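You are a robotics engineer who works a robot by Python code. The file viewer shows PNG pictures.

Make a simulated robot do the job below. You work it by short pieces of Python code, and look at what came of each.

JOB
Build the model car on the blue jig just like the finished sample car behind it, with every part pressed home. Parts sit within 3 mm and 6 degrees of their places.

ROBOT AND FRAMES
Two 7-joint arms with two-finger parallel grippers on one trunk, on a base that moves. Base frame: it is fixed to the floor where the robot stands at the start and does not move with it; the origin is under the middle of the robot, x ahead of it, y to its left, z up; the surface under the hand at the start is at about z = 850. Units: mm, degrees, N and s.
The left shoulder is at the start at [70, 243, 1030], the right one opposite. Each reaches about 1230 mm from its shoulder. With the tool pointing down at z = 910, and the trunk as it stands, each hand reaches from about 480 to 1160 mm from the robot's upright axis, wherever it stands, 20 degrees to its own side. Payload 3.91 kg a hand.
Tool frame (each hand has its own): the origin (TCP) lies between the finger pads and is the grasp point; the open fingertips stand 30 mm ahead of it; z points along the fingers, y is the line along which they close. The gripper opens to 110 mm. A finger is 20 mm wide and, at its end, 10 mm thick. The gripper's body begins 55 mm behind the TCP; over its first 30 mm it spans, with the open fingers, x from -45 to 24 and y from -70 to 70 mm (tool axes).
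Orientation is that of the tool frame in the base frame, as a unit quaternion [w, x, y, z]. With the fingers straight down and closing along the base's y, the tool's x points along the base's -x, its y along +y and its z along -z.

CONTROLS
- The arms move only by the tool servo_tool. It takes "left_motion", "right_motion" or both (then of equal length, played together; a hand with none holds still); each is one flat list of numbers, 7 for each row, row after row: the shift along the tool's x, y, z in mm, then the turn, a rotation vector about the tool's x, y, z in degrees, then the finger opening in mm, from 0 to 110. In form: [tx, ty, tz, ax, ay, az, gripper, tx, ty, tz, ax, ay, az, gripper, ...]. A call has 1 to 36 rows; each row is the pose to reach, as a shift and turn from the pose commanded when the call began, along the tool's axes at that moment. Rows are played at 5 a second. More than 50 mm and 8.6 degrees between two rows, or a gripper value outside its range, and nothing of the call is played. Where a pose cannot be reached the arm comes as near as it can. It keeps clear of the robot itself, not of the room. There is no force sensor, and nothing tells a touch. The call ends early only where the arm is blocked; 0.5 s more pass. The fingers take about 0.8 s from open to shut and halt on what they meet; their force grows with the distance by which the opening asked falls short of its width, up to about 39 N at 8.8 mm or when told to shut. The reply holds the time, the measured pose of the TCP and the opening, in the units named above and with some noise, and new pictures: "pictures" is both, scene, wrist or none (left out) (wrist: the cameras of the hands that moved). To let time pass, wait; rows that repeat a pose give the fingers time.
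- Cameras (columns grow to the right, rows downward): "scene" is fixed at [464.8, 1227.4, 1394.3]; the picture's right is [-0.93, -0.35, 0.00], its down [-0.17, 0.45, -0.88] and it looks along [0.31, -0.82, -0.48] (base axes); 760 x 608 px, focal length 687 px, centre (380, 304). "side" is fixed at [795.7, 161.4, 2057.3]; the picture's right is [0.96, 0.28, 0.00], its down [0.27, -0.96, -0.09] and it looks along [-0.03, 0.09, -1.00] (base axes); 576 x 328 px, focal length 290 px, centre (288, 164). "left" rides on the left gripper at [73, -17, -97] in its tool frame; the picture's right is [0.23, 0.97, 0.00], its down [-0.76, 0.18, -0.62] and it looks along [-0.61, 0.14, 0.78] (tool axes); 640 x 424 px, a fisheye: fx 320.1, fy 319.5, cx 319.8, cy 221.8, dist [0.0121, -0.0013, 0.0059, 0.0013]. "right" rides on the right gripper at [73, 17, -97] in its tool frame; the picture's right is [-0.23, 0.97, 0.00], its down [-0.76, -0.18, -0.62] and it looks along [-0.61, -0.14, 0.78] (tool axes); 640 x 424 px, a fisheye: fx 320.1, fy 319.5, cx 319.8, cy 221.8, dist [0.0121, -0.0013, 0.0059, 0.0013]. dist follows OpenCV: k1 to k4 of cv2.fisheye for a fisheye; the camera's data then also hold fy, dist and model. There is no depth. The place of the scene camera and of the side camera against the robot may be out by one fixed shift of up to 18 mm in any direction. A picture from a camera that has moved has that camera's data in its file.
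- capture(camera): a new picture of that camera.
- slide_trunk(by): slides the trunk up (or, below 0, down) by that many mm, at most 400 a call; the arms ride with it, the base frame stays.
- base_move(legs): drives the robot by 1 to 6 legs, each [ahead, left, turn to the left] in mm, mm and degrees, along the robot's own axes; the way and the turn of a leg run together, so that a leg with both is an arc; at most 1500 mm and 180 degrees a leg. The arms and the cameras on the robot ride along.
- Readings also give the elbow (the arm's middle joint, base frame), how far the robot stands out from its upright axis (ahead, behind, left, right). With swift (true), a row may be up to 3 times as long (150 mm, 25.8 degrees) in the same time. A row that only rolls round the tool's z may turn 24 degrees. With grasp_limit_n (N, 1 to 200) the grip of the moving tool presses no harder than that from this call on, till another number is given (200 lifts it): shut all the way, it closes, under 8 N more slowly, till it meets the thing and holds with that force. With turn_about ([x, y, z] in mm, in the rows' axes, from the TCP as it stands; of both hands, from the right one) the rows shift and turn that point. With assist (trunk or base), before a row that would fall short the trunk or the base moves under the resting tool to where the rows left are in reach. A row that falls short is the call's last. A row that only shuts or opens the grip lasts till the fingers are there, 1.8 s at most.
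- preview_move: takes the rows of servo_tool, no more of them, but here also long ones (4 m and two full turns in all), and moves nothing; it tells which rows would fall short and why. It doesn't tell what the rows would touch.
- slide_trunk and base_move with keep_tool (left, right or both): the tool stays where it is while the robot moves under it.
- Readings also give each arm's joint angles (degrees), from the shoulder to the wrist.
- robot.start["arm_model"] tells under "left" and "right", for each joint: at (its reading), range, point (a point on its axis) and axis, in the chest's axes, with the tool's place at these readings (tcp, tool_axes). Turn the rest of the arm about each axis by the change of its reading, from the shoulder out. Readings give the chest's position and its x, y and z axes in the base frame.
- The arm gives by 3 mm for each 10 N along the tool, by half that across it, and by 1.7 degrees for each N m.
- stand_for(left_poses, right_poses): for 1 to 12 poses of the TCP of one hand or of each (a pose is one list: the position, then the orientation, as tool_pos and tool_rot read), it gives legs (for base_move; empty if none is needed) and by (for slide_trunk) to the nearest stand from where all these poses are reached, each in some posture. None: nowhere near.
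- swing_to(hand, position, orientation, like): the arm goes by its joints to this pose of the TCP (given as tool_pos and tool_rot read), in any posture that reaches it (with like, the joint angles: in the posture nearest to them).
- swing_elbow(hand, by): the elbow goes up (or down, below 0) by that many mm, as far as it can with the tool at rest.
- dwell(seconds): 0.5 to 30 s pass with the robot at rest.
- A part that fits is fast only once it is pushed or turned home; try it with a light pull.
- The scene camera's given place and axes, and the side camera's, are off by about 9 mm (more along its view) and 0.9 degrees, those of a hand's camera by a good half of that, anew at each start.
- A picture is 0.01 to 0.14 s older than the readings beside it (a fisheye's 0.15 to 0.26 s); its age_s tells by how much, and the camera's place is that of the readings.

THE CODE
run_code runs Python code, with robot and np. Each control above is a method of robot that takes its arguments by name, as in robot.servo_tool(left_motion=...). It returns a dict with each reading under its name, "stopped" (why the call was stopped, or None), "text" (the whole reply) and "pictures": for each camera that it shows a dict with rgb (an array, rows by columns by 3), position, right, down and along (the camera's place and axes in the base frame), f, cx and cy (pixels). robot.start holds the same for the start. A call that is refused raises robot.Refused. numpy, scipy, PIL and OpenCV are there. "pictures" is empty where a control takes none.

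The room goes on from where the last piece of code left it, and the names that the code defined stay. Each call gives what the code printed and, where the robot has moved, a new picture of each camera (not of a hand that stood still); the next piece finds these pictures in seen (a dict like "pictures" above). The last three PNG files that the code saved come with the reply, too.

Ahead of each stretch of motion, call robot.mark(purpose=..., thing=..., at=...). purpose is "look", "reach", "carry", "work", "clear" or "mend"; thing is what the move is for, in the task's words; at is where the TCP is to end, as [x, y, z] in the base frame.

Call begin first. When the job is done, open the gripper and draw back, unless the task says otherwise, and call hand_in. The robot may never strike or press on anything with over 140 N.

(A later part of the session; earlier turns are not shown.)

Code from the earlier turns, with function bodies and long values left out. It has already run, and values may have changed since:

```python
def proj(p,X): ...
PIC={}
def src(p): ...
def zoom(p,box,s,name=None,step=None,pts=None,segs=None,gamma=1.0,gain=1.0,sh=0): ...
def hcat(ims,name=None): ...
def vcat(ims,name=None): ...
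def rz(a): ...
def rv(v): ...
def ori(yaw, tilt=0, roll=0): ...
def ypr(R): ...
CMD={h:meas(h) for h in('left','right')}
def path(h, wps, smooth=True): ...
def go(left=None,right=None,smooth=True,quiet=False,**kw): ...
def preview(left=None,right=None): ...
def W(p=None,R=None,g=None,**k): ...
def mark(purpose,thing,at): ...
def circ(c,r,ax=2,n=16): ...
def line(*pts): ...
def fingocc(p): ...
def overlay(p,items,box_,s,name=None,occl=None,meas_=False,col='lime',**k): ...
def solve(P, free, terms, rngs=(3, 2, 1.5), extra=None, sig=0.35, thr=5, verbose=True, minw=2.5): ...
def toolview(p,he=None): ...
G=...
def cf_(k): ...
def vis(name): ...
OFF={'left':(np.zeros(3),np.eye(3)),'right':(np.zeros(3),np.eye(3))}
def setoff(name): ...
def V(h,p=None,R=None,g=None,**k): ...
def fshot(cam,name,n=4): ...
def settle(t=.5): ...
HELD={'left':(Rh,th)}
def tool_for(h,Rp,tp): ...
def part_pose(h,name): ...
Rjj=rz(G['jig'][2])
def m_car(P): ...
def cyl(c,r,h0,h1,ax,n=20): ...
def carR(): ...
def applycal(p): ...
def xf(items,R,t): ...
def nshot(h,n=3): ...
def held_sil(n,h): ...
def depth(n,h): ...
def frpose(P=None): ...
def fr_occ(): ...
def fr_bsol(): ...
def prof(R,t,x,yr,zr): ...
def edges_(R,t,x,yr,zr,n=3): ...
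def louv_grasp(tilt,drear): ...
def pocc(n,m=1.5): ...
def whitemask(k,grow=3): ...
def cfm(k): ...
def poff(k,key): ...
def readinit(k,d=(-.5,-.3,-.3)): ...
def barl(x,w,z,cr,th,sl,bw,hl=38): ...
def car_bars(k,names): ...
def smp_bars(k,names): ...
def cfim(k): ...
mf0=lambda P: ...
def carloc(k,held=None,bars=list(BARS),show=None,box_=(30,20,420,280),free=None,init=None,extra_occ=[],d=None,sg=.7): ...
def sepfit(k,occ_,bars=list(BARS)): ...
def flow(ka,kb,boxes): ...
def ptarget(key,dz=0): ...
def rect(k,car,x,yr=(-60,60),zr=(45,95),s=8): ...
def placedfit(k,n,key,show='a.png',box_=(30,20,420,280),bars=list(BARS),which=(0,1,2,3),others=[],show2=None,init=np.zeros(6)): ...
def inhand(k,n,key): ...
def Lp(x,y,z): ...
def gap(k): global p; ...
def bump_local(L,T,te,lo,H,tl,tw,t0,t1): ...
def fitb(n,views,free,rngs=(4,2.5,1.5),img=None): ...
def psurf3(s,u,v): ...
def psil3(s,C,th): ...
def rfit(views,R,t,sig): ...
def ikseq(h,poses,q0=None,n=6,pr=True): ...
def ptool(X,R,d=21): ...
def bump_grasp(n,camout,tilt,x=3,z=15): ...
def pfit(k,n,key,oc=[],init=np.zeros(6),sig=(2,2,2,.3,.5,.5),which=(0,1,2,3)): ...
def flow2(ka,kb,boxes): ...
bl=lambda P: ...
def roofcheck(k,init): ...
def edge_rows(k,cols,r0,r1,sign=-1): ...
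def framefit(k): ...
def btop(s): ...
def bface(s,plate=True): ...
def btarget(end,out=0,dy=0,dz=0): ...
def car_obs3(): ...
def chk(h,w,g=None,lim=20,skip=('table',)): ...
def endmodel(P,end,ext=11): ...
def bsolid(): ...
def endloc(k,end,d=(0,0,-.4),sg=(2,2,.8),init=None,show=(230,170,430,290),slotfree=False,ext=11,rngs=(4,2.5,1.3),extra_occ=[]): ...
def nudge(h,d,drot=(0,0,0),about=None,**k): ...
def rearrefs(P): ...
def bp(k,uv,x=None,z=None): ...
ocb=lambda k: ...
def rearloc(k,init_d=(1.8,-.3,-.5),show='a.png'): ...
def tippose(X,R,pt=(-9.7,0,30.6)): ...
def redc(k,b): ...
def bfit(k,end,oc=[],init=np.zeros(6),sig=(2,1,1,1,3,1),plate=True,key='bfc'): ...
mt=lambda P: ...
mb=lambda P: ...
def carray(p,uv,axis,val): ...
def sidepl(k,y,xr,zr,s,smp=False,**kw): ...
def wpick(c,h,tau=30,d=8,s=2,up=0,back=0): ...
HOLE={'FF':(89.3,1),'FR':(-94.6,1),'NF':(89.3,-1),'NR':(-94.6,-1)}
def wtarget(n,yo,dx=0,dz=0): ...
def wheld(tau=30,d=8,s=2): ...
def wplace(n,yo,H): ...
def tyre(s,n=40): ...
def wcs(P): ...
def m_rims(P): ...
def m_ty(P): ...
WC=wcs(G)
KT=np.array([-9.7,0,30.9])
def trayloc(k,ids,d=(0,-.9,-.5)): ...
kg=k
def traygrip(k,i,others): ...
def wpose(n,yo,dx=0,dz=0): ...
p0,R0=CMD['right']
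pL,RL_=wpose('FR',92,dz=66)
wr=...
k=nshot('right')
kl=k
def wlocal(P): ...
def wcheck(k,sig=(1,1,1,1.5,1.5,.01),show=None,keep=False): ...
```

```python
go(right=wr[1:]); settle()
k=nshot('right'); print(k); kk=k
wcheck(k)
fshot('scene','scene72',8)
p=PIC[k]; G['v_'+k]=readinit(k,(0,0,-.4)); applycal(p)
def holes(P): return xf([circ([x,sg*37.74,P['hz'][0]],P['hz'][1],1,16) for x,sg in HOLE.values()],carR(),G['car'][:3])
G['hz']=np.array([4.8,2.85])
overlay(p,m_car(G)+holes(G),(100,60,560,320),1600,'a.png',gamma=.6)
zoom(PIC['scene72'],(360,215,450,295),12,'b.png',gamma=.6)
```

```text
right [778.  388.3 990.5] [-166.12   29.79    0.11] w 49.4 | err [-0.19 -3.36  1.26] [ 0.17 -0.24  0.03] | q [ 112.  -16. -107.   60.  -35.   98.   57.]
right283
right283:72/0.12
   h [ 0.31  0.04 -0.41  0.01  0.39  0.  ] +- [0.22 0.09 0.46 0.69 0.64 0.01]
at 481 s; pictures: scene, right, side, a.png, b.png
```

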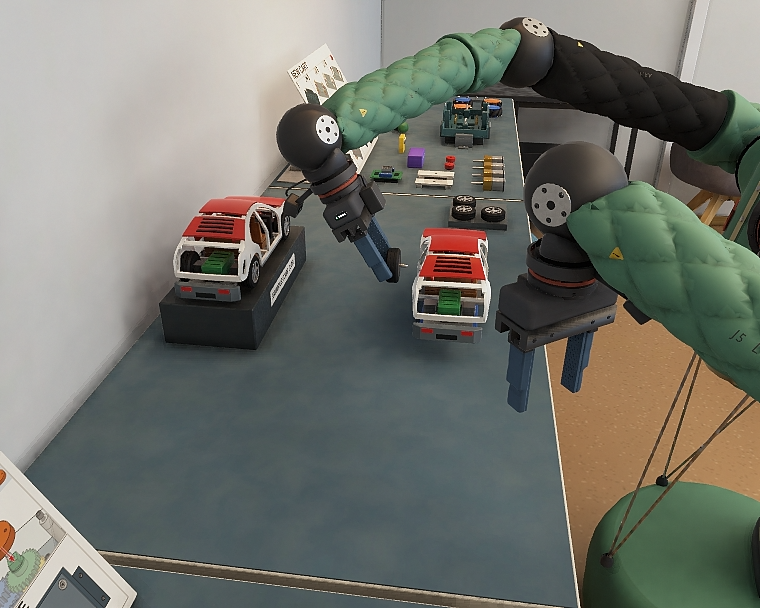

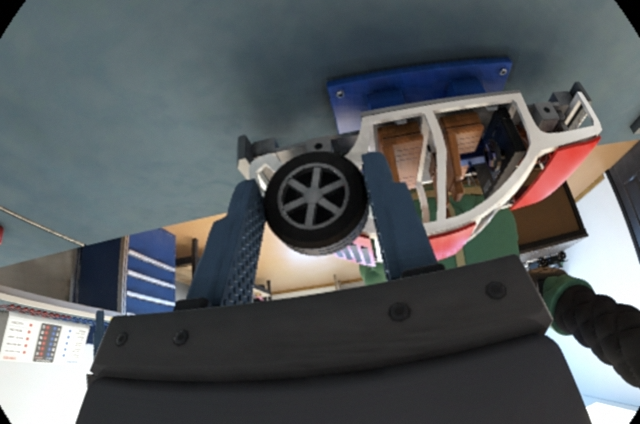

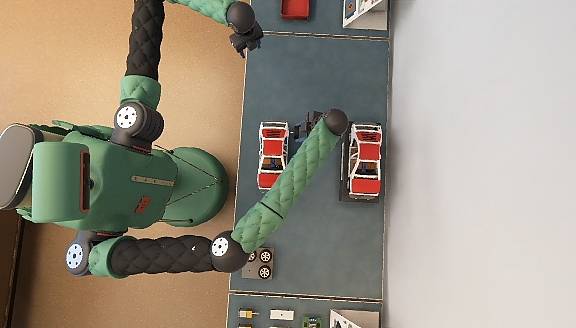

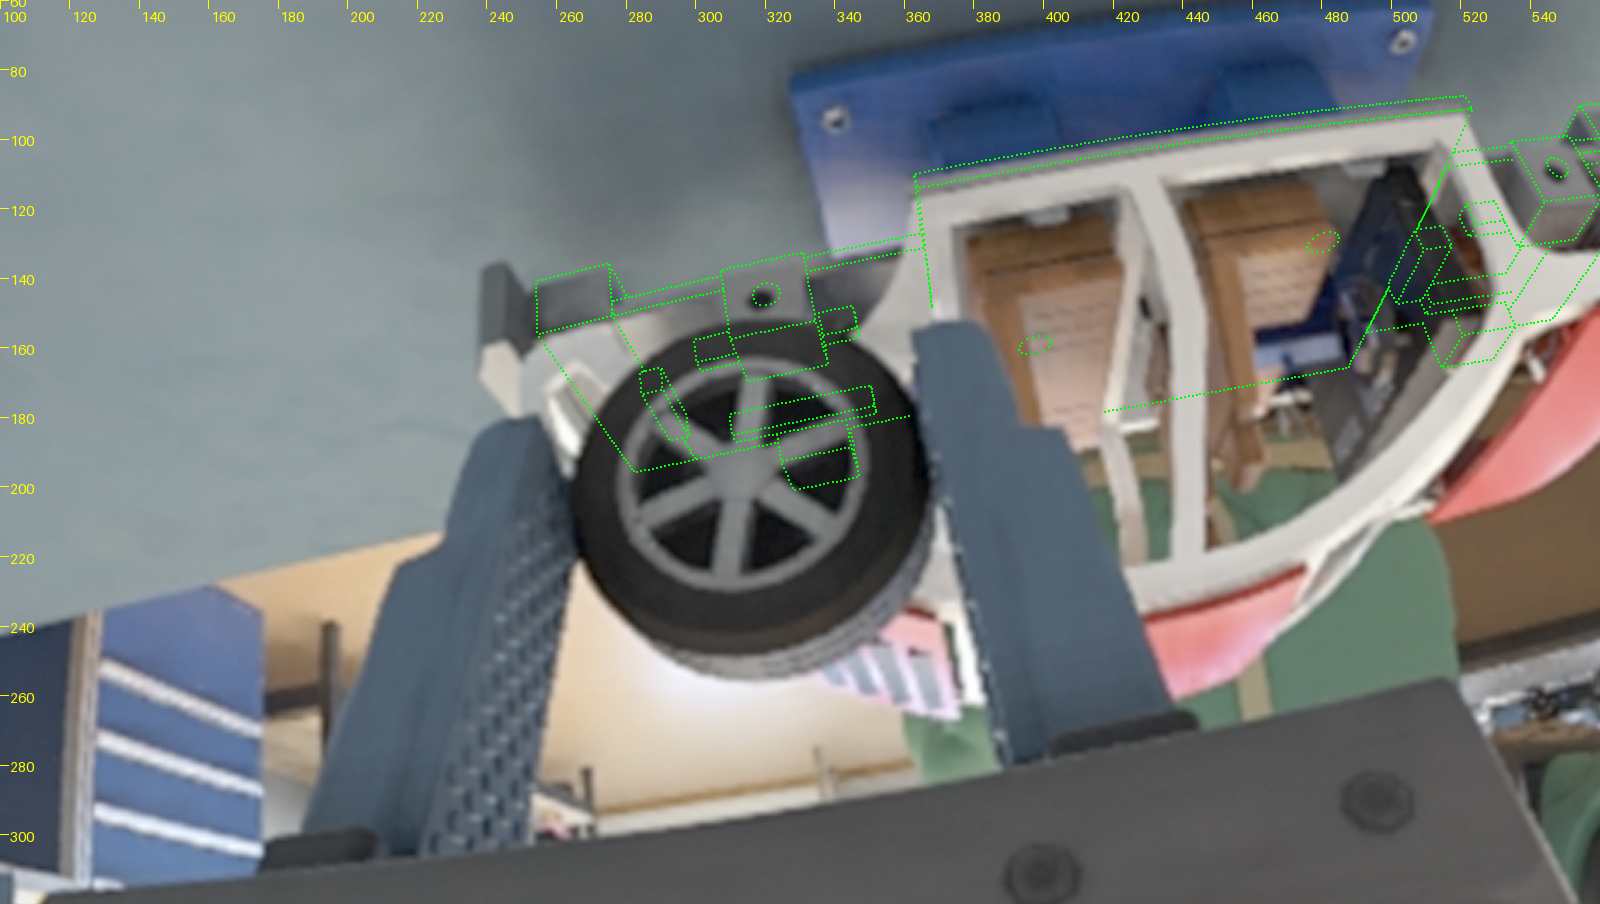

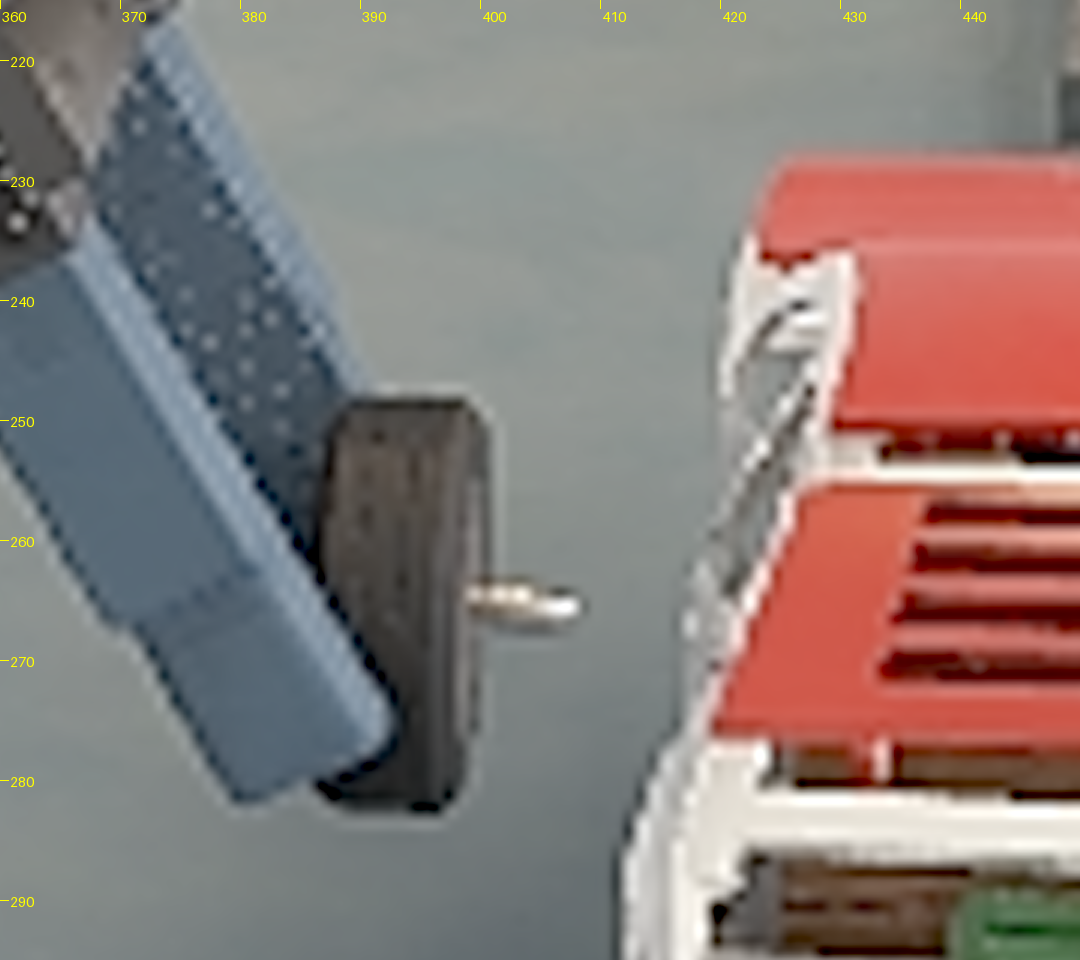

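```python
print([n for n in G if not n.startswith('v_')][:80])
print(G.get('jig'),G.get('jgs'))
vcat([sidepl(kk,37.74,(-165,-50),(-25,25),13,gamma=.6),sidepl(kk,37.74,(40,155),(-25,25),13,gamma=.6)],'a.png')
```

```text
['D_left', 'D_right', 'D_scene', 'D_side', 'N_left', 'N_right', 'tz', 'fing', 'ch', 'chs', 'jig', 'jigs', 'h', 'hov', 'hov8', 'car', 'pl', 'bat', 'bat_s', 'eng', 'eng_s', 'bench', 'bench_s', 'rib', 'seatA', 'seatA_s', 'seatB', 'seatB_s', 'dash', 'dash_s', 'con', 'con_s', 'smp', 'so', 'K_left', 'K_right', 'bench2', 'fp', 'bat2', 'whl', 'dz', 'gri', 'gri_s', 'sw', 'sw_s', 'ho', 'dd', 'd2', 'fr', 'fr_s', 'hood', 'hood_s', 'x_left118', 'x_left121', 'x_right164', 'x_right166', 'x_right3', 'x_left138', 'x_left129', 'x_right128', 'x_right0', 'roof', 'roof_s', 'x_right142', 'x_right157', 'x_right1', 'x_left136', 'x_left134', 'x_right159', 'louv', 'louv_s', 'x_right171', 'x_right169', 'x_left25', 'x_left156', 'x_leftB', 'x_scene11', 'x_right119', 'x_right147', 'sh']
[694.57 273.34 -76.71] None
at 481 s; pictures: a.png
```

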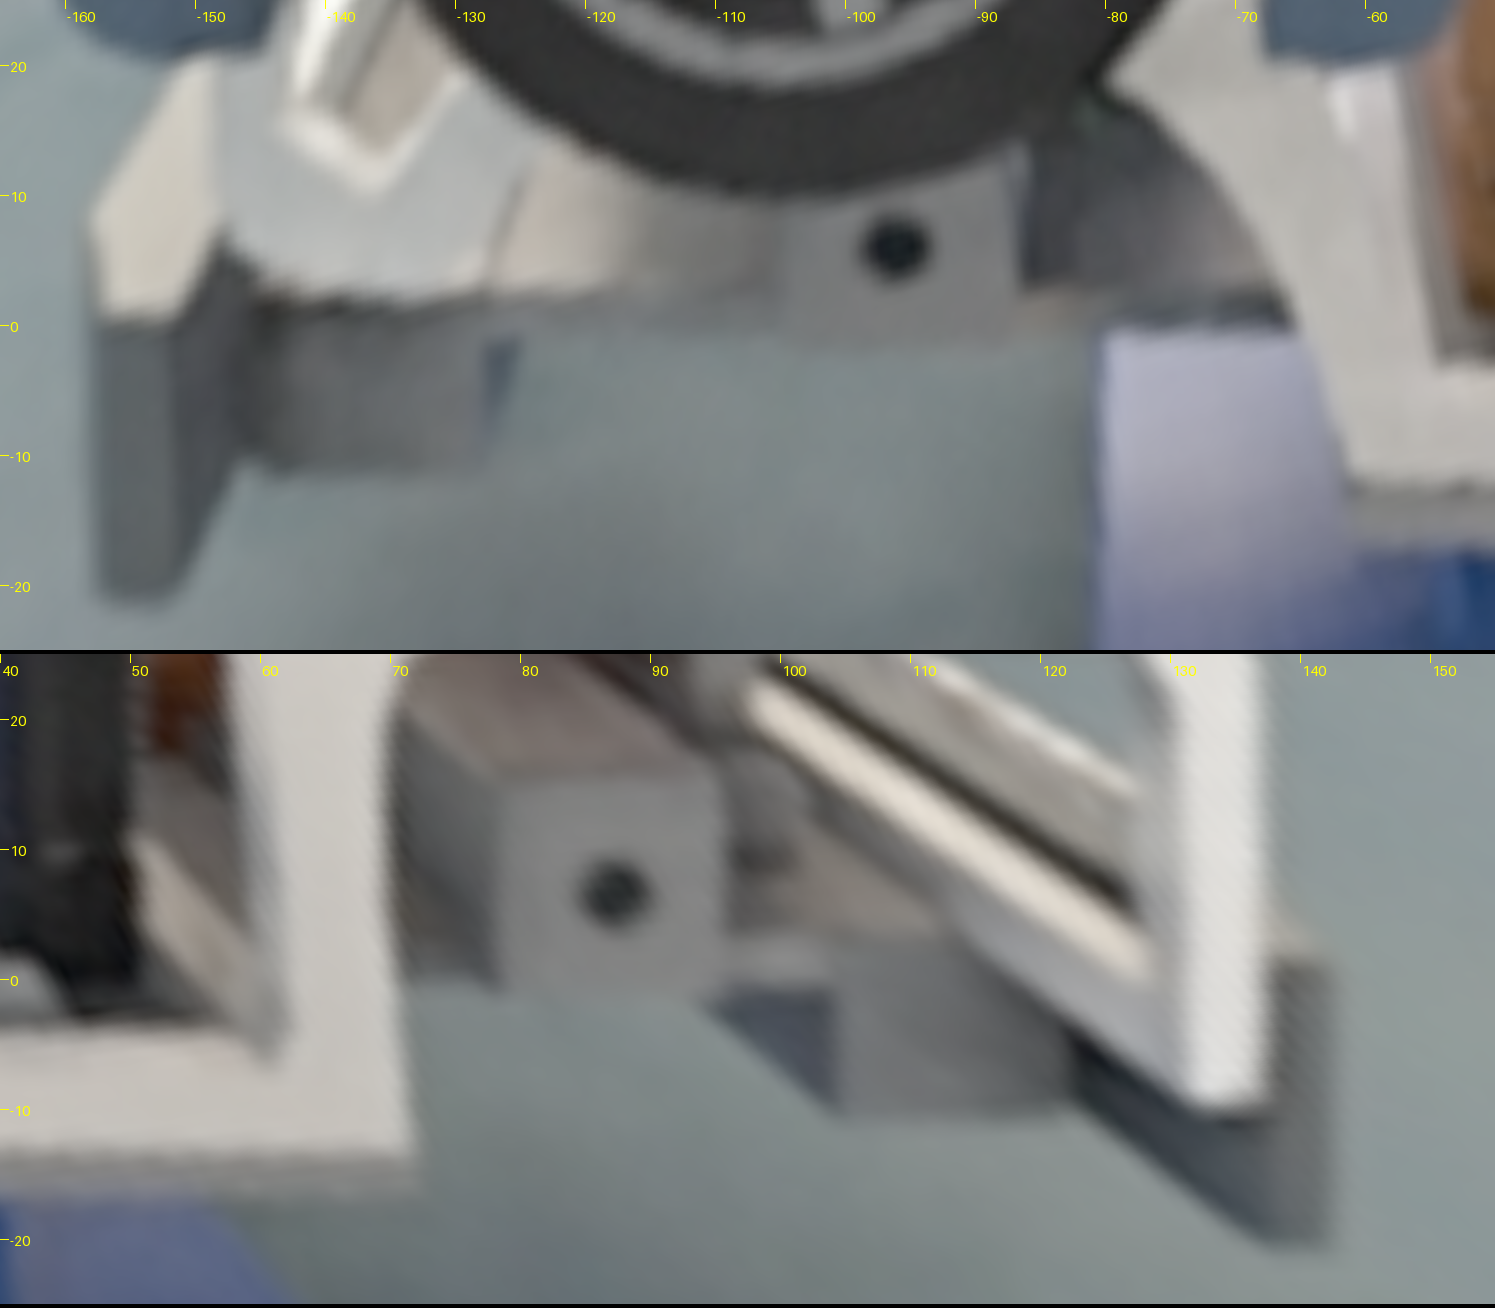

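```python
print(G['jigs'],G['tz'])
def sidemodel(P,sg,hole=(),blocks=(),jig=True):
    a,b,c,H,L,ax,bw,bo,bi,bh,hx,hy,hr,t,e,L2,ax2,e2,h0=P['chs']
    o=[line((-a,sg*b,-t),(a,sg*b,-t)),line((-a,sg*b,-t),(-a,sg*b,0)),line((a,sg*b,-t),(a,sg*b,0)),
       line((-L2+4,sg*c,-H),(-e2,sg*c,-H),(-e2,sg*c,-t)),line((L-4,sg*c,-H),(e,sg*c,-H),(e,sg*c,-t))]
    for x in blocks:
        x=ax if x>0 else -ax2; o.append(line((x-bw,sg*bo,-t),(x+bw,sg*bo,-t),(x+bw,sg*bo,bh),(x-bw,sg*bo,bh),(x-bw,sg*bo,-t)))
    for x in hole:
        i=0 if x>0 else 1; o.append(circ([P['hx'][i],sg*bo,P['hz'][0]],P['hz'][1],1,16))
    o=xf(o,rv(P['car'][3:])@Rjj,P['car'][:3])
    if jig:
        a,b,t,x0,x1,y,H,sx,sy=P['jigs']; d=P['jd']
        j=[line((-a,sg*(b-25),t),(-a,sg*b,t),(-a,sg*b,0),(a,sg*b,0),(a,sg*b,t),(a,sg*(b-25),t))]+[circ([s*P['scr'][0],sg*P['scr'][1],t+P['scr'][2]],P['scr'][3],2,16) for s in(-1,1)]
        o+=xf(j,rz(P['jig'][2]+d[3]),np.r_[P['jig'][:2],P['tz']]+d[:3])
    return o
G['hx']=np.array([89.2,-94.55]); G['jd']=np.zeros(4); G['scr']=np.array([G['jigs'][7],G['jigs'][8],.3,3.5])
def wocc(k):
    s=G['ty'].copy(); s[1]+=1; return fingocc(PIC[k])+xf([cyl((0,0),26.5,-15,0,2,24)],*part_pose('right',k))
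k=kk; v0=readinit(k,(-.4,-1.5,.8)); G['v_'+k]=v0.copy(); applycal(PIC[k]); oc=wocc(k)
solve(G,{'v_'+k:((2,2,2,.08,.08,.15),v0)},[(k,cf_(k),lambda P:sidemodel(P,1,(1,-1),(1,-1),False),oc)],(3,2,1.3),thr=3); applycal(PIC[k]); setoff(k)
overlay(PIC[k],sidemodel(G,1,(1,-1),(1,-1)),(230,45,600,175),1700,'a.png',gamma=.6,occl=oc)
```

```text
[79.83 44.99  6.52 21.5  49.45 29.63 46.43 70.9  36.  ] [849.39]
right283:128/0.17
   v_right283 [ 3.39  1.97  0.78  0.03 -0.01  0.3 ] +- [0.45 0.52 0.4  0.07 0.08 0.1 ]
vis right283 [778.66 392.7  991.9 ] [-165.74   29.85    0.18] cmd-vis [-0.47 -1.04 -2.66] [-0.11  0.2  -0.44] read-vis [-2.16 -1.1  -1.  ] [ 0.08  0.07 -0.3 ]
at 481 s; pictures: a.png
```

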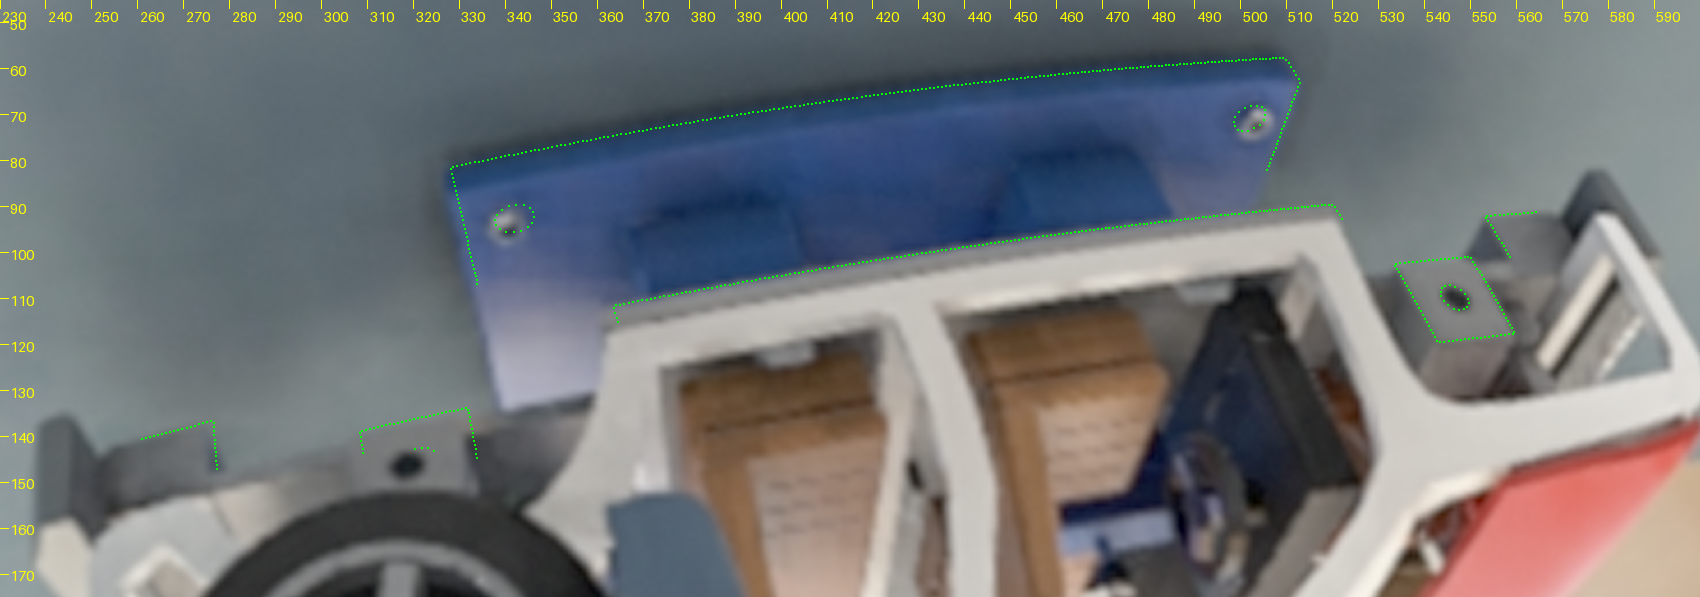

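```python
def blob(k,uv,r=5,dark=True):
    a=src(PIC[k]).mean(2); uv=np.array(uv,float)
    for it in range(4):
        x0,y0=(uv-r-2).astype(int); sub=a[y0:y0+2*r+6,x0:x0+2*r+6]; yy,xx=np.mgrid[y0:y0+sub.shape[0],x0:x0+sub.shape[1]]+.5
        d=np.hypot(xx-uv[0],yy-uv[1]); bg=np.median(sub[(d>r-1)&(d<r+.5)]); w=(bg-sub) if dark else (sub-bg); w=np.clip(w-.25*w[d<r].max(),0,None)*(d<r)
        uv=np.array([(w*xx).sum(),(w*yy).sum()])/w.sum()
    return uv
hR=blob(kk,(318,146),6); hF=blob(kk,(546.5,109.5),5); print(hR,hF)
def wocc(k): return fingocc(PIC[k])+xf([cyl((0,0),24,-12,-2,2,24)],*part_pose('right',k))
def carw(P,X): return rv(P['car'][3:])@Rjj@np.array(X,float)+P['car'][:3]
k=kk; v0=readinit(k,(-.4,-1.5,.8)); G['v_'+k]=v0.copy(); applycal(PIC[k]); oc=wocc(k)
ex=lambda P:np.r_[proj(cf_(k)(P),carw(P,[P['hx'][1],37.74,P['hz'][0]]))[0]-hR,proj(cf_(k)(P),carw(P,[P['hx'][0],37.74,P['hz'][0]]))[0]-hF]/.15
solve(G,{'v_'+k:((3,3,3,.1,.1,.2),v0)},[(k,cf_(k),lambda P:sidemodel(P,1,(),(1,-1),False),oc)],(2,2,1.3),thr=3,extra=ex); applycal(PIC[k]); setoff(k); print(ex(G)*.15)
overlay(PIC[k],sidemodel(G,1,(1,-1),(1,-1)),(230,45,600,175),1700,'a.png',gamma=.6,occl=oc)
```

```text
[318.51 146.89] [546.91 109.95]
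right283:125/0.31
   v_right283 [ 1.67 -0.55 -1.24  0.   -0.02  0.25] +- [0.43 0.24 0.29 0.08 0.1  0.12]
vis right283 [776.93 390.19 989.88] [-165.81   29.84    0.21] cmd-vis [ 1.25  1.47 -0.64] [-0.08  0.21 -0.39] read-vis [-0.43  1.41  1.02] [ 0.11  0.09 -0.25]
[ 0.01 -0.13 -0.08 -0.  ]
at 481 s; pictures: a.png
```

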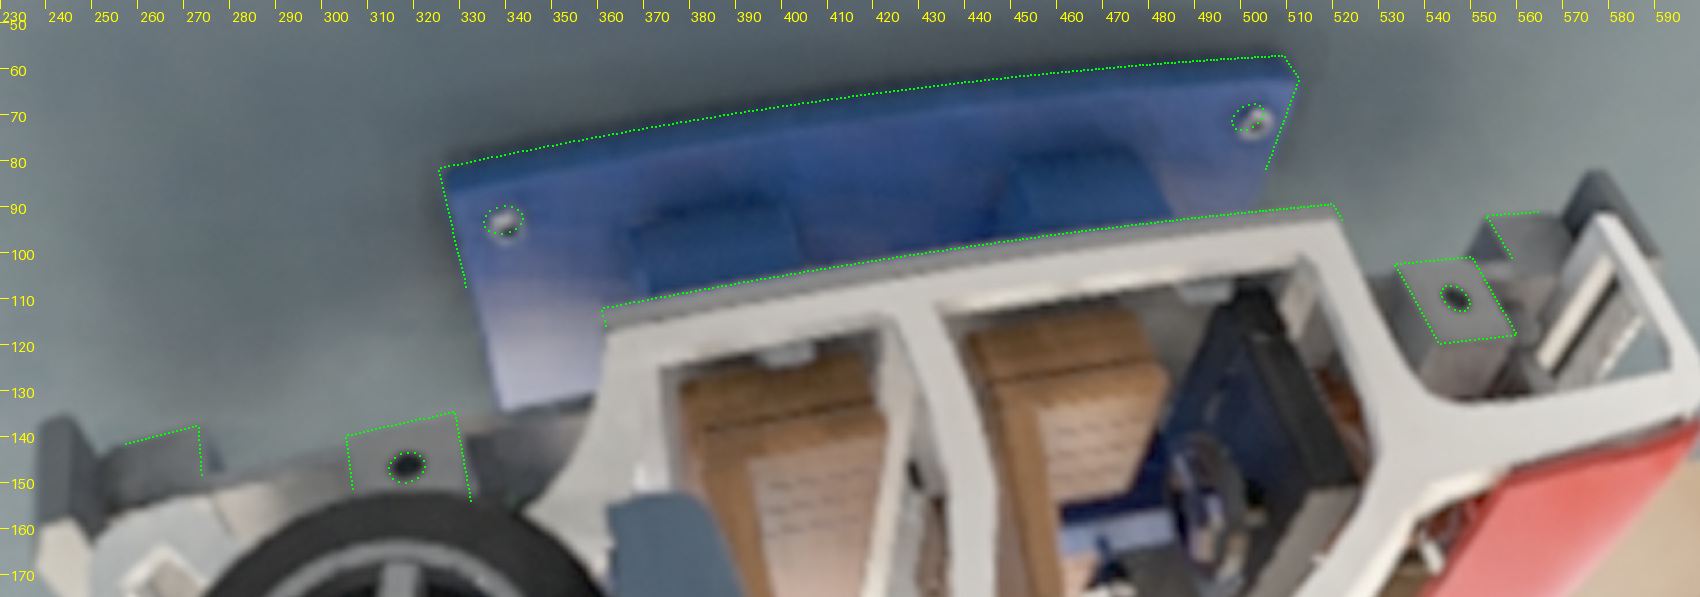

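```python
solve(G,{'jd':((1,1,.5,.3),np.zeros(4)),'scr':((.7,.7,1,.5),G['scr'].copy())},[(k,cf_(k),lambda P:sidemodel(P,1)[5:],oc)],(2,1.3),thr=3)
HOLE={'FF':(G['hx'][0],1),'FR':(G['hx'][1],1),'NF':(G['hx'][0],-1),'NR':(G['hx'][1],-1)}
AX=31.3
def wreport(k,n):
    Rp,tp=part_pose('right',k); x,sg=HOLE[n]; Rt,tt=wtarget(n,0); tip=(tp-AX*Rp[:,2]-G['car'][:3])@carR(); c=(tp-G['car'][:3])@carR(); ax_=Rp[:,2]@carR()
    print('face y %.2f | tip gap %.2f dx %.2f dz %.2f | axis lean x %.2f z %.2f deg'%(sg*c[1],sg*tip[1]-37.74,tip[0]-x,tip[2]-4.8,np.degrees(ax_[0]),np.degrees(ax_[2])))
    return np.array([tip[0]-x,sg*tip[1]-37.74,tip[2]-4.8])
def sideloc(k,n,d=(0,0,0),other=True,show=(215,60,620,290),rngs=(4,2.5,1.3)):
    x,sg=HOLE[n]; v0=readinit(k,d); G['v_'+k]=v0.copy(); applycal(PIC[k]); oc=wocc(k); ob=(-np.sign(x),) if other else ()
    mf=lambda P:sidemodel(P,sg,ob,ob)
    solve(G,{'v_'+k:((2,2,2,.1,.1,.2),v0)},[(k,cf_(k),mf,oc)],rngs,thr=3); applycal(PIC[k]); setoff(k)
    if show: overlay(PIC[k],mf(G)+xf(wlocal(G),*part_pose('right',k)),show,1700,'a.png',gamma=.6,occl=fingocc(PIC[k]))
    return wreport(k,n)
sideloc(kk,'FR',d=(-.4,1.4,1),show=None)
wr=[V('right',*wpose('FR',92,dz=24),v=24),V('right',*wpose('FR',84,dz=4),v=14),V('right',*wpose('FR',78,dz=0),v=7),V('right',*wpose('FR',72.5,dz=0),v=5)]
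chk('right',wr,51,lim=12)
mark('carry','wheel',wpose('FR',72.5)[0])
go(right=wr); settle()
k=nshot('right'); print(k); e=sideloc(k,'FR',d=(-.4,1.4,1))
```

```text
right283:122/0.34
   jd [-0.39 -0.58 -0.    0.05] +- [0.29 0.22 0.31 0.12]
   scr [70.5  35.7   0.13  2.93] +- [0.29 0.53 0.5  0.21]
right283:241/0.24
   v_right283 [ 1.94 -0.46 -0.82  0.04 -0.02  0.27] +- [0.43 0.33 0.3  0.08 0.08 0.11]
vis right283 [777.2  390.27 990.29] [-165.76   29.83    0.16] cmd-vis [ 0.99  1.39 -1.06] [-0.12  0.21 -0.42] read-vis [-0.7   1.33  0.61] [ 0.06  0.08 -0.27]
face y 93.01 | tip gap 23.97 dx -0.14 dz 65.27 | axis lean x -0.42 z 0.23 deg
right [761. 387. 924.] [(8.6, 'fing', 'c_low')]
right [758. 386. 924.] [(6.3, 'fing', 'c_low'), (9.8, 'fing', 'c_deck')]
right [756.5 385.5 925.1] [-166.56   30.37    0.04] w 49.4 | err [-1.99 -0.83  1.33] [ 0.22  0.12 -0.02] | q [ 110.  -15. -109.   66.  -36.   92.   59.]
right284
right284:253/0.44
   v_right284 [ 2.13  1.04 -1.98  0.01  0.13  0.44] +- [0.4  0.22 0.22 0.07 0.08 0.12]
vis right284 [755.99 385.17 924.31] [-166.08   30.44    0.25] cmd-vis [ 2.5   1.16 -0.53] [-0.03 -0.14 -0.56] read-vis [0.81 0.43 0.79] [ 0.18  0.09 -0.59]
face y 70.96 | tip gap 1.92 dx -0.46 dz -0.22 | axis lean x -0.14 z -0.37 deg
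at 484 s; pictures: scene, right, side, a.png
```

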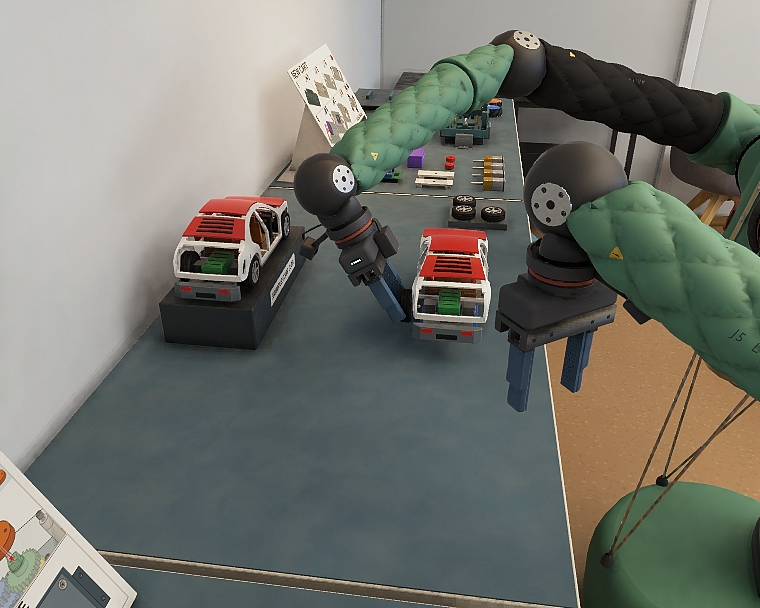

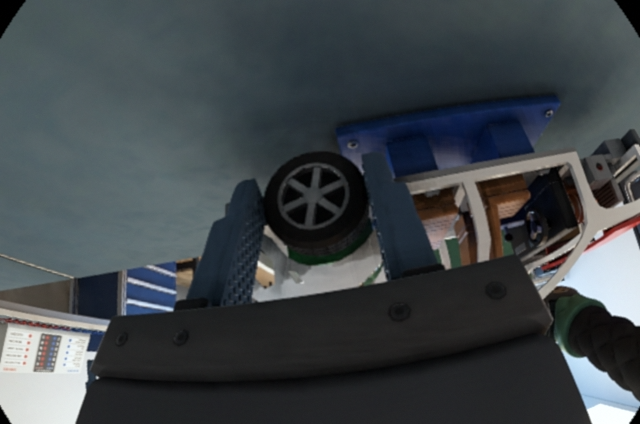

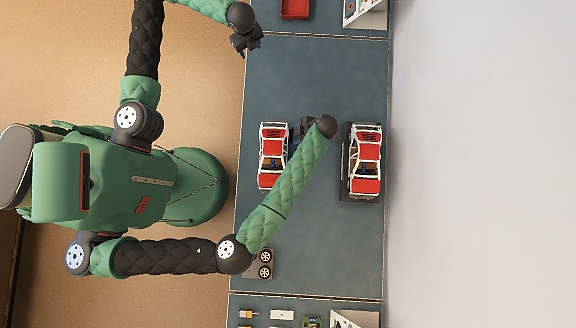

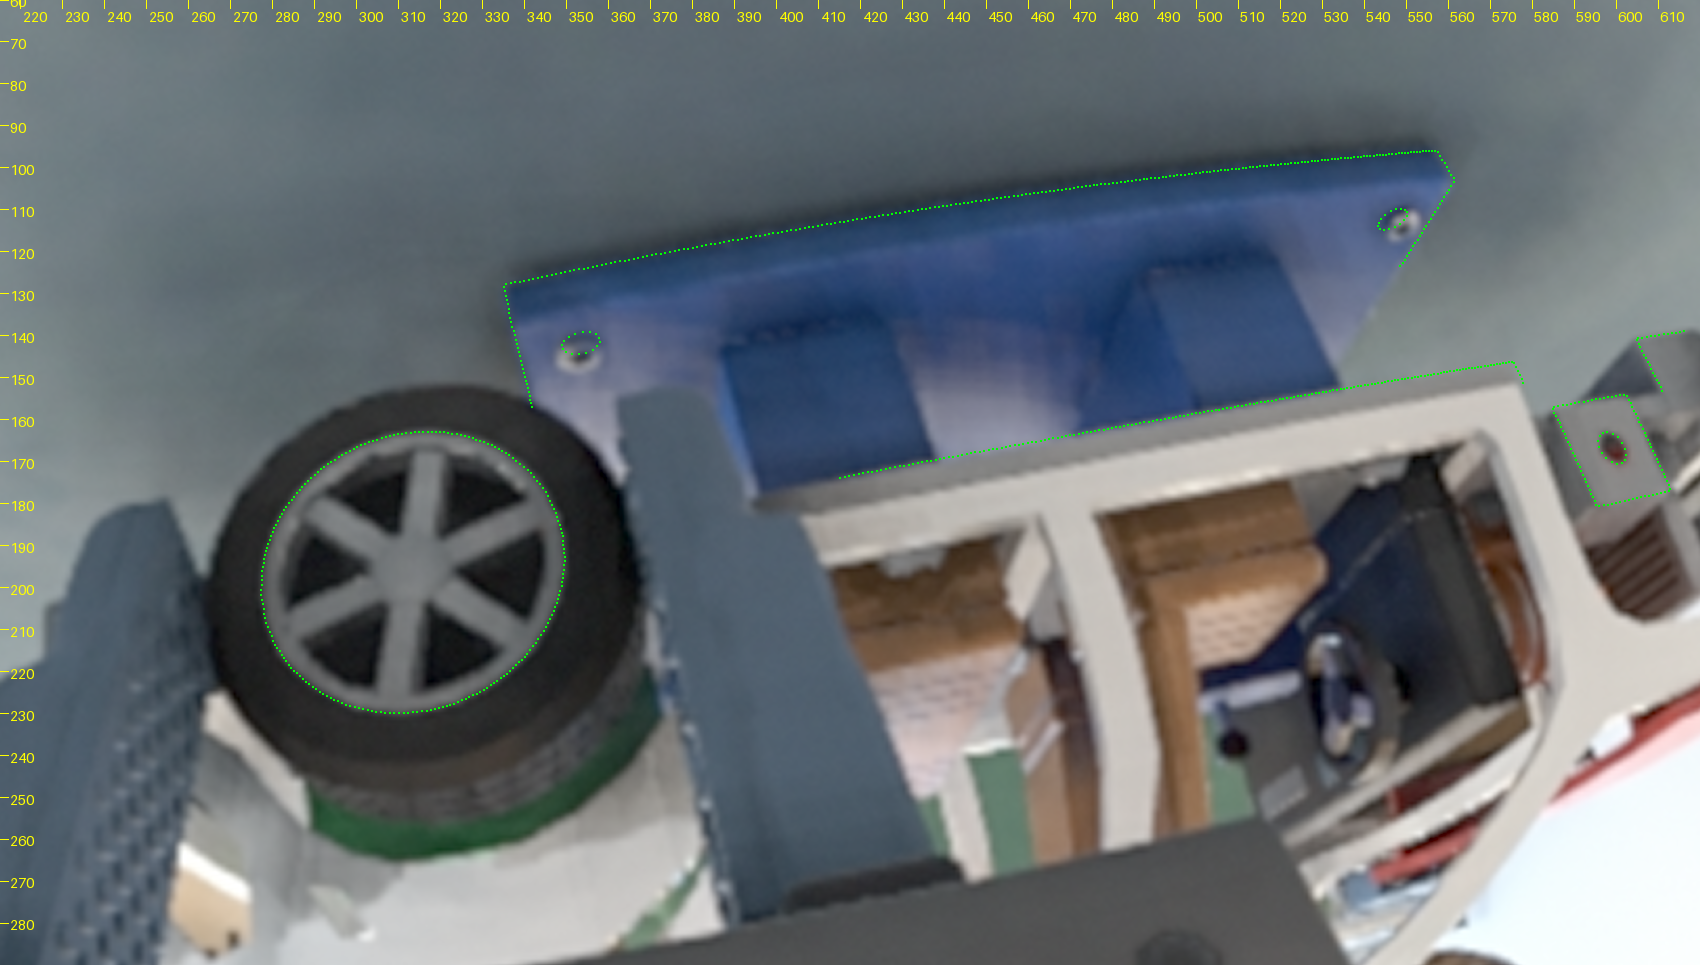

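```python
ki=k
def sidemodel(P,sg,hole=(),blocks=(),jig=True):
    a,b,c,H,L,ax,bw,bo,bi,bh,hx,hy,hr,t,e,L2,ax2,e2,h0=P['chs']
    o=[line((-a,sg*b,-t),(a,sg*b,-t)),line((-a,sg*b,-t),(-a,sg*b,0)),line((a,sg*b,-t),(a,sg*b,0)),
       line((-L2+4,sg*c,-H),(-e2,sg*c,-H)),line((L-4,sg*c,-H),(e,sg*c,-H))]
    for x in blocks:
        x=ax if x>0 else -ax2; o.append(line((x-bw,sg*bo,-t),(x+bw,sg*bo,-t),(x+bw,sg*bo,bh),(x-bw,sg*bo,bh),(x-bw,sg*bo,-t)))
    for x in hole:
        i=0 if x>0 else 1; o.append(circ([P['hx'][i],sg*bo,P['hz'][0]],P['hz'][1],1,16))
    o=xf(o,rv(P['car'][3:])@Rjj,P['car'][:3])
    if jig:
        a,b,t,x0,x1,y,H=P['jg2']; d=P['jd']
        j=[line((-a,sg*(b-25),t),(-a,sg*b,t),(-a,sg*b,0)),line((a,sg*b,0),(a,sg*b,t),(a,sg*(b-25),t)),line((-a,sg*b,t),(a,sg*b,t))]
        for s in(-1,1): j.append(line((s*x0,sg*y,t+17),(s*x0,sg*y,t),(s*x1,sg*y,t),(s*x1,sg*y,t+17)))
        o+=xf(j,rz(P['jig'][2]+d[3]),np.r_[P['jig'][:2],P['tz']]+d[:3])
    return o
def screw(P,s,sg):
    d=P['jd']; return rz(P['jig'][2]+d[3])@np.array([s*P['scr'][0],sg*P['scr'][1],P['scr'][2]])+np.r_[P['jig'][:2],P['tz']]+d[:3]
G['jg2']=G['jigs'][:7].copy(); G['scr']=np.array([70.9,36,8.5]); G['jd']=np.zeros(4)
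B={kk:[blob(kk,(339.7,94.7),3),blob(kk,(503.5,72),3)],ki:[blob(ki,(353,144.3),3),blob(ki,(549,113.2),3)]}; hF2=blob(ki,(599.5,167),5); print(B,hF2)
def ex(P):
    r=[]
    for q in(kk,ki):
        c=cf_(q)(P)
        for s,uv in zip((-1,1),B[q]): r+=list((proj(c,screw(P,s,1))[0]-uv)/.3)
    c=cf_(kk)(P); r+=list((proj(c,carw(P,[P['hx'][1],37.74,P['hz'][0]]))[0]-hR)/.12)+list((proj(c,carw(P,[P['hx'][0],37.74,P['hz'][0]]))[0]-hF)/.2)
    r+=list((proj(cf_(ki)(P),carw(P,[P['hx'][0],37.74,P['hz'][0]]))[0]-hF2)/.4)
    return np.array(r)
fr={'v_'+q:((2,2,2,.1,.1,.2),readinit(q,(0,1,.8))) for q in(kk,ki)}
for q in(kk,ki): G['v_'+q]=fr['v_'+q][1].copy(); applycal(PIC[q])
o1,o2=wocc(kk),wocc(ki)
fr.update({'jd':((1,1,.5,.3),np.zeros(4)),'scr':((.7,.7,1.5),G['scr'].copy()),'jg2':(.4,G['jigs'][:7].copy()),'hx':(.3,np.array([89.2,-94.55])),'hz':((.2,.01),np.array([4.85,2.85]))})
solve(G,fr,[(kk,cf_(kk),lambda P:sidemodel(P,1,(),(1,-1)),o1),(ki,cf_(ki),lambda P:sidemodel(P,1,(),(1,)),o2)],(2.5,2,1.3),thr=3,extra=ex)
print(ex(G).round(1))
HOLE={'FF':(G['hx'][0],1),'FR':(G['hx'][1],1),'NF':(G['hx'][0],-1),'NR':(G['hx'][1],-1)}
for q in(kk,ki): applycal(PIC[q]); setoff(q); e=wreport(q,'FR')
vcat([overlay(PIC[kk],sidemodel(G,1,(1,-1),(1,-1))+[circ(screw(G,s,1),1.5) for s in(-1,1)],(230,45,600,165),1700,gamma=.6,occl=o1),overlay(PIC[ki],sidemodel(G,1,(1,),(1,))+[circ(screw(G,s,1),1.5) for s in(-1,1)],(260,85,630,205),1700,gamma=.6,occl=o2)],'a.png')
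```

```text
{'right283': [array([340.98,  95.35]), array([501.17,  70.94])], 'right284': [array([353.64, 144.09]), array([546.99, 110.71])]} [599.24 166.65]
right283:229/0.31 right284:241/0.41
   v_right283 [ 1.9  -0.28 -0.86 -0.   -0.07  0.28] +- [0.45 0.29 0.33 0.08 0.09 0.11]
   v_right284 [ 3.34  1.14 -1.67  0.02  0.05  0.12] +- [0.46 0.3  0.24 0.08 0.09 0.14]
   jd [-0.32 -0.43 -0.63  0.61] +- [0.41 0.3  0.37 0.11]
   scr [70.36 35.94  7.97] +- [0.22 0.39 0.42]
   jg2 [79.38 45.06  6.15 22.01 49.3  29.5  46.43] +- [0.22 0.3  0.33 0.18 0.2  0.31 0.4 ]
   hx [ 89.4  -94.74] +- [0.19 0.19]
   hz [4.96 2.85] +- [0.1  0.01]
[-1.  -3.5  0.2 -0.3 -0.9 -1.1 -0.5  4.9  0.1 -0.4 -0.4  0.5 -0.1 -0.2]
vis right283 [777.16 390.45 990.26] [-165.78   29.8     0.22] cmd-vis [ 1.03  1.21 -1.02] [-0.08  0.26 -0.42] read-vis [-0.66  1.15  0.64] [ 0.11  0.13 -0.28]
face y 93.03 | tip gap 23.99 dx -0.11 dz 65.20 | axis lean x -0.42 z 0.27 deg
vis right284 [757.19 385.29 924.61] [-166.41   30.36    0.27] cmd-vis [ 1.3   1.05 -0.84] [-0.03 -0.07 -0.24] read-vis [-0.39  0.31  0.49] [ 0.17  0.16 -0.26]
face y 72.18 | tip gap 3.14 dx -0.36 dz 0.02 | axis lean x 0.18 z -0.29 deg
at 484 s; pictures: a.png
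```

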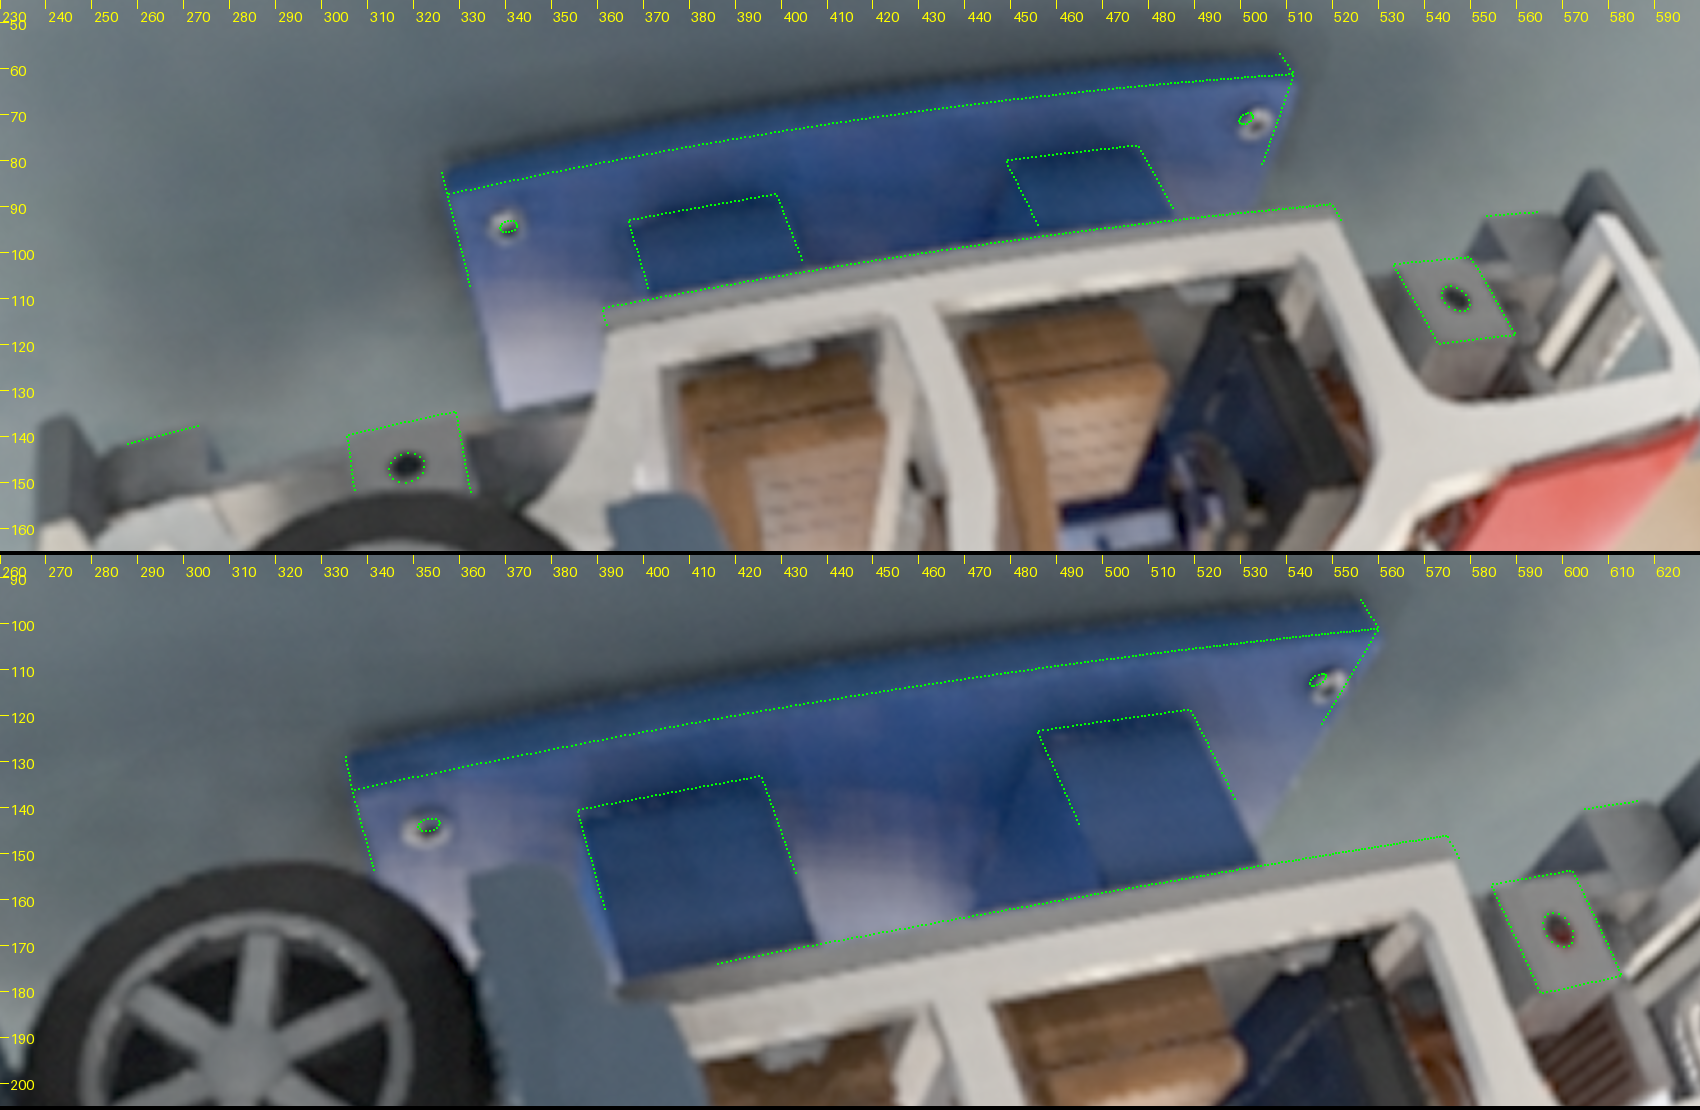

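```python
fr={'v_'+q:((2,2,2,.1,.1,.2),readinit(q,(0,1,.8))) for q in(kk,ki)}
for q in(kk,ki): G['v_'+q]=fr['v_'+q][1].copy(); applycal(PIC[q])
G['jd']=np.zeros(4); G['jg2']=G['jigs'][:7].copy()
fr.update({'jd':((1,1,.5,.3),np.zeros(4)),'jg2':(.4,G['jigs'][:7].copy()),'hx':(.3,np.array([89.2,-94.55])),'hz':((.2,.01),np.array([4.85,2.85]))})
solve(G,fr,[(kk,cf_(kk),lambda P:sidemodel(P,1,(),(1,-1)),o1),(ki,cf_(ki),lambda P:sidemodel(P,1,(),(1,)),o2)],(2.5,2,1.3),thr=3,extra=lambda P:ex(P)[8:])
HOLE={'FF':(G['hx'][0],1),'FR':(G['hx'][1],1),'NF':(G['hx'][0],-1),'NR':(G['hx'][1],-1)}
for q in(kk,ki): applycal(PIC[q]); setoff(q); e=wreport(q,'FR')
a=src(PIC['scene72']).mean(2); np.set_printoptions(linewidth=200); print(a[259:271,396:411].round().astype(int)); print(a[254:257,383:404].round().astype(int))
Rp,tp=part_pose('right',kk); 
items=xf([line((0,0,0),(0,0,-31.3))]+[circ([0,0,z],r,2,24) for r,z in[(22.5,-.5),(25.5,-3.5),(25.5,-14),(22.5,-17.5),(2.5,-17.5),(2.5,-28),(1.2,-31.3)]],Rp,tp)
fshot('scene','scene73',8)
hcat([overlay(PIC['scene72'],items,(378,243,414,288),20,gamma=.6,occl=[]),zoom(PIC['scene73'],(388,280,433,325),20,gamma=.5)],'a.png')
```

```text
right283:231/0.26 right284:244/0.31
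   v_right283 [ 2.06 -0.27 -0.9  -0.01  0.01  0.25] +- [0.45 0.29 0.33 0.08 0.09 0.11]
   v_right284 [ 3.24  1.22 -1.59  0.05  0.01  0.19] +- [0.47 0.34 0.25 0.07 0.09 0.13]
   jd [ 0.04  0.39 -0.56  0.08] +- [0.43 0.31 0.37 0.11]
   jg2 [79.16 44.57  6.16 22.02 49.2  30.07 46.43] +- [0.23 0.3  0.34 0.17 0.2  0.31 0.4 ]
   hx [ 89.39 -94.76] +- [0.2  0.18]
   hz [4.97 2.85] +- [0.1  0.01]
vis right283 [777.32 390.46 990.22] [-165.81   29.88    0.21] cmd-vis [ 0.87  1.2  -0.98] [-0.07  0.18 -0.4 ] read-vis [-0.82  1.14  0.68] [ 0.12  0.05 -0.25]
face y 93.16 | tip gap 24.12 dx -0.08 dz 65.23 | axis lean x -0.40 z 0.19 deg
vis right284 [757.09 385.37 924.69] [-166.33   30.31    0.24] cmd-vis [ 1.4   0.97 -0.91] [-0.07 -0.02 -0.31] read-vis [-0.29  0.23  0.41] [ 0.14  0.21 -0.33]
face y 72.11 | tip gap 3.08 dx -0.39 dz 0.05 | axis lean x 0.11 z -0.24 deg
[[ 40  53  51  88  46 104  92  93  94  94  94  93  93  94  93]
 [ 44  51  46  84  44 103  93  92  93  93  90  92  93  93  93]
 [ 48  48  46  85  45  99  91  91  92  91  92  92  92  93  93]
 [ 46  44  55  83  50  98  91  89  91  91  91  91  92  91  93]
 [ 40  40  62  71  35  83  70  72  78  87  89  91  92  92  92]
 [ 41  35  71 161 116 211 179 241 111  89  48  74  83  91  91]
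 [ 46  34  71  51  65  80 102 124 155 211 255 255  79  91  90]
 [ 42  32  71  51  53  52  72  81  83  92 119  97  83  90  89]
 [ 40  31  72  71  78  62  62  52  51  53  70  79  88  88  87]
 [ 37  29  71  58  79  90  91  91  92  91  89  86  87  86  86]
 [ 36  28  70  57  80  86  83  83  84  85  85  84  85  85  85]
 [ 34  27  78  59  79  84  81  83  84  85  85  84  86  84  83]]
[[ 26  21  15  15   4  44  39  28  38  37  41  22  43  38  53  49  43  45 114 101 100]
 [ 28  20  29  13  16  41  37  32  36  36  43  29  38  34  52  49  68  54 112 101 100]
 [ 20  22  24  11  14  38  36  36  36  34  35  29  35  38  55  45  66  48 109  95  95]]
at 484 s; pictures: a.png
```

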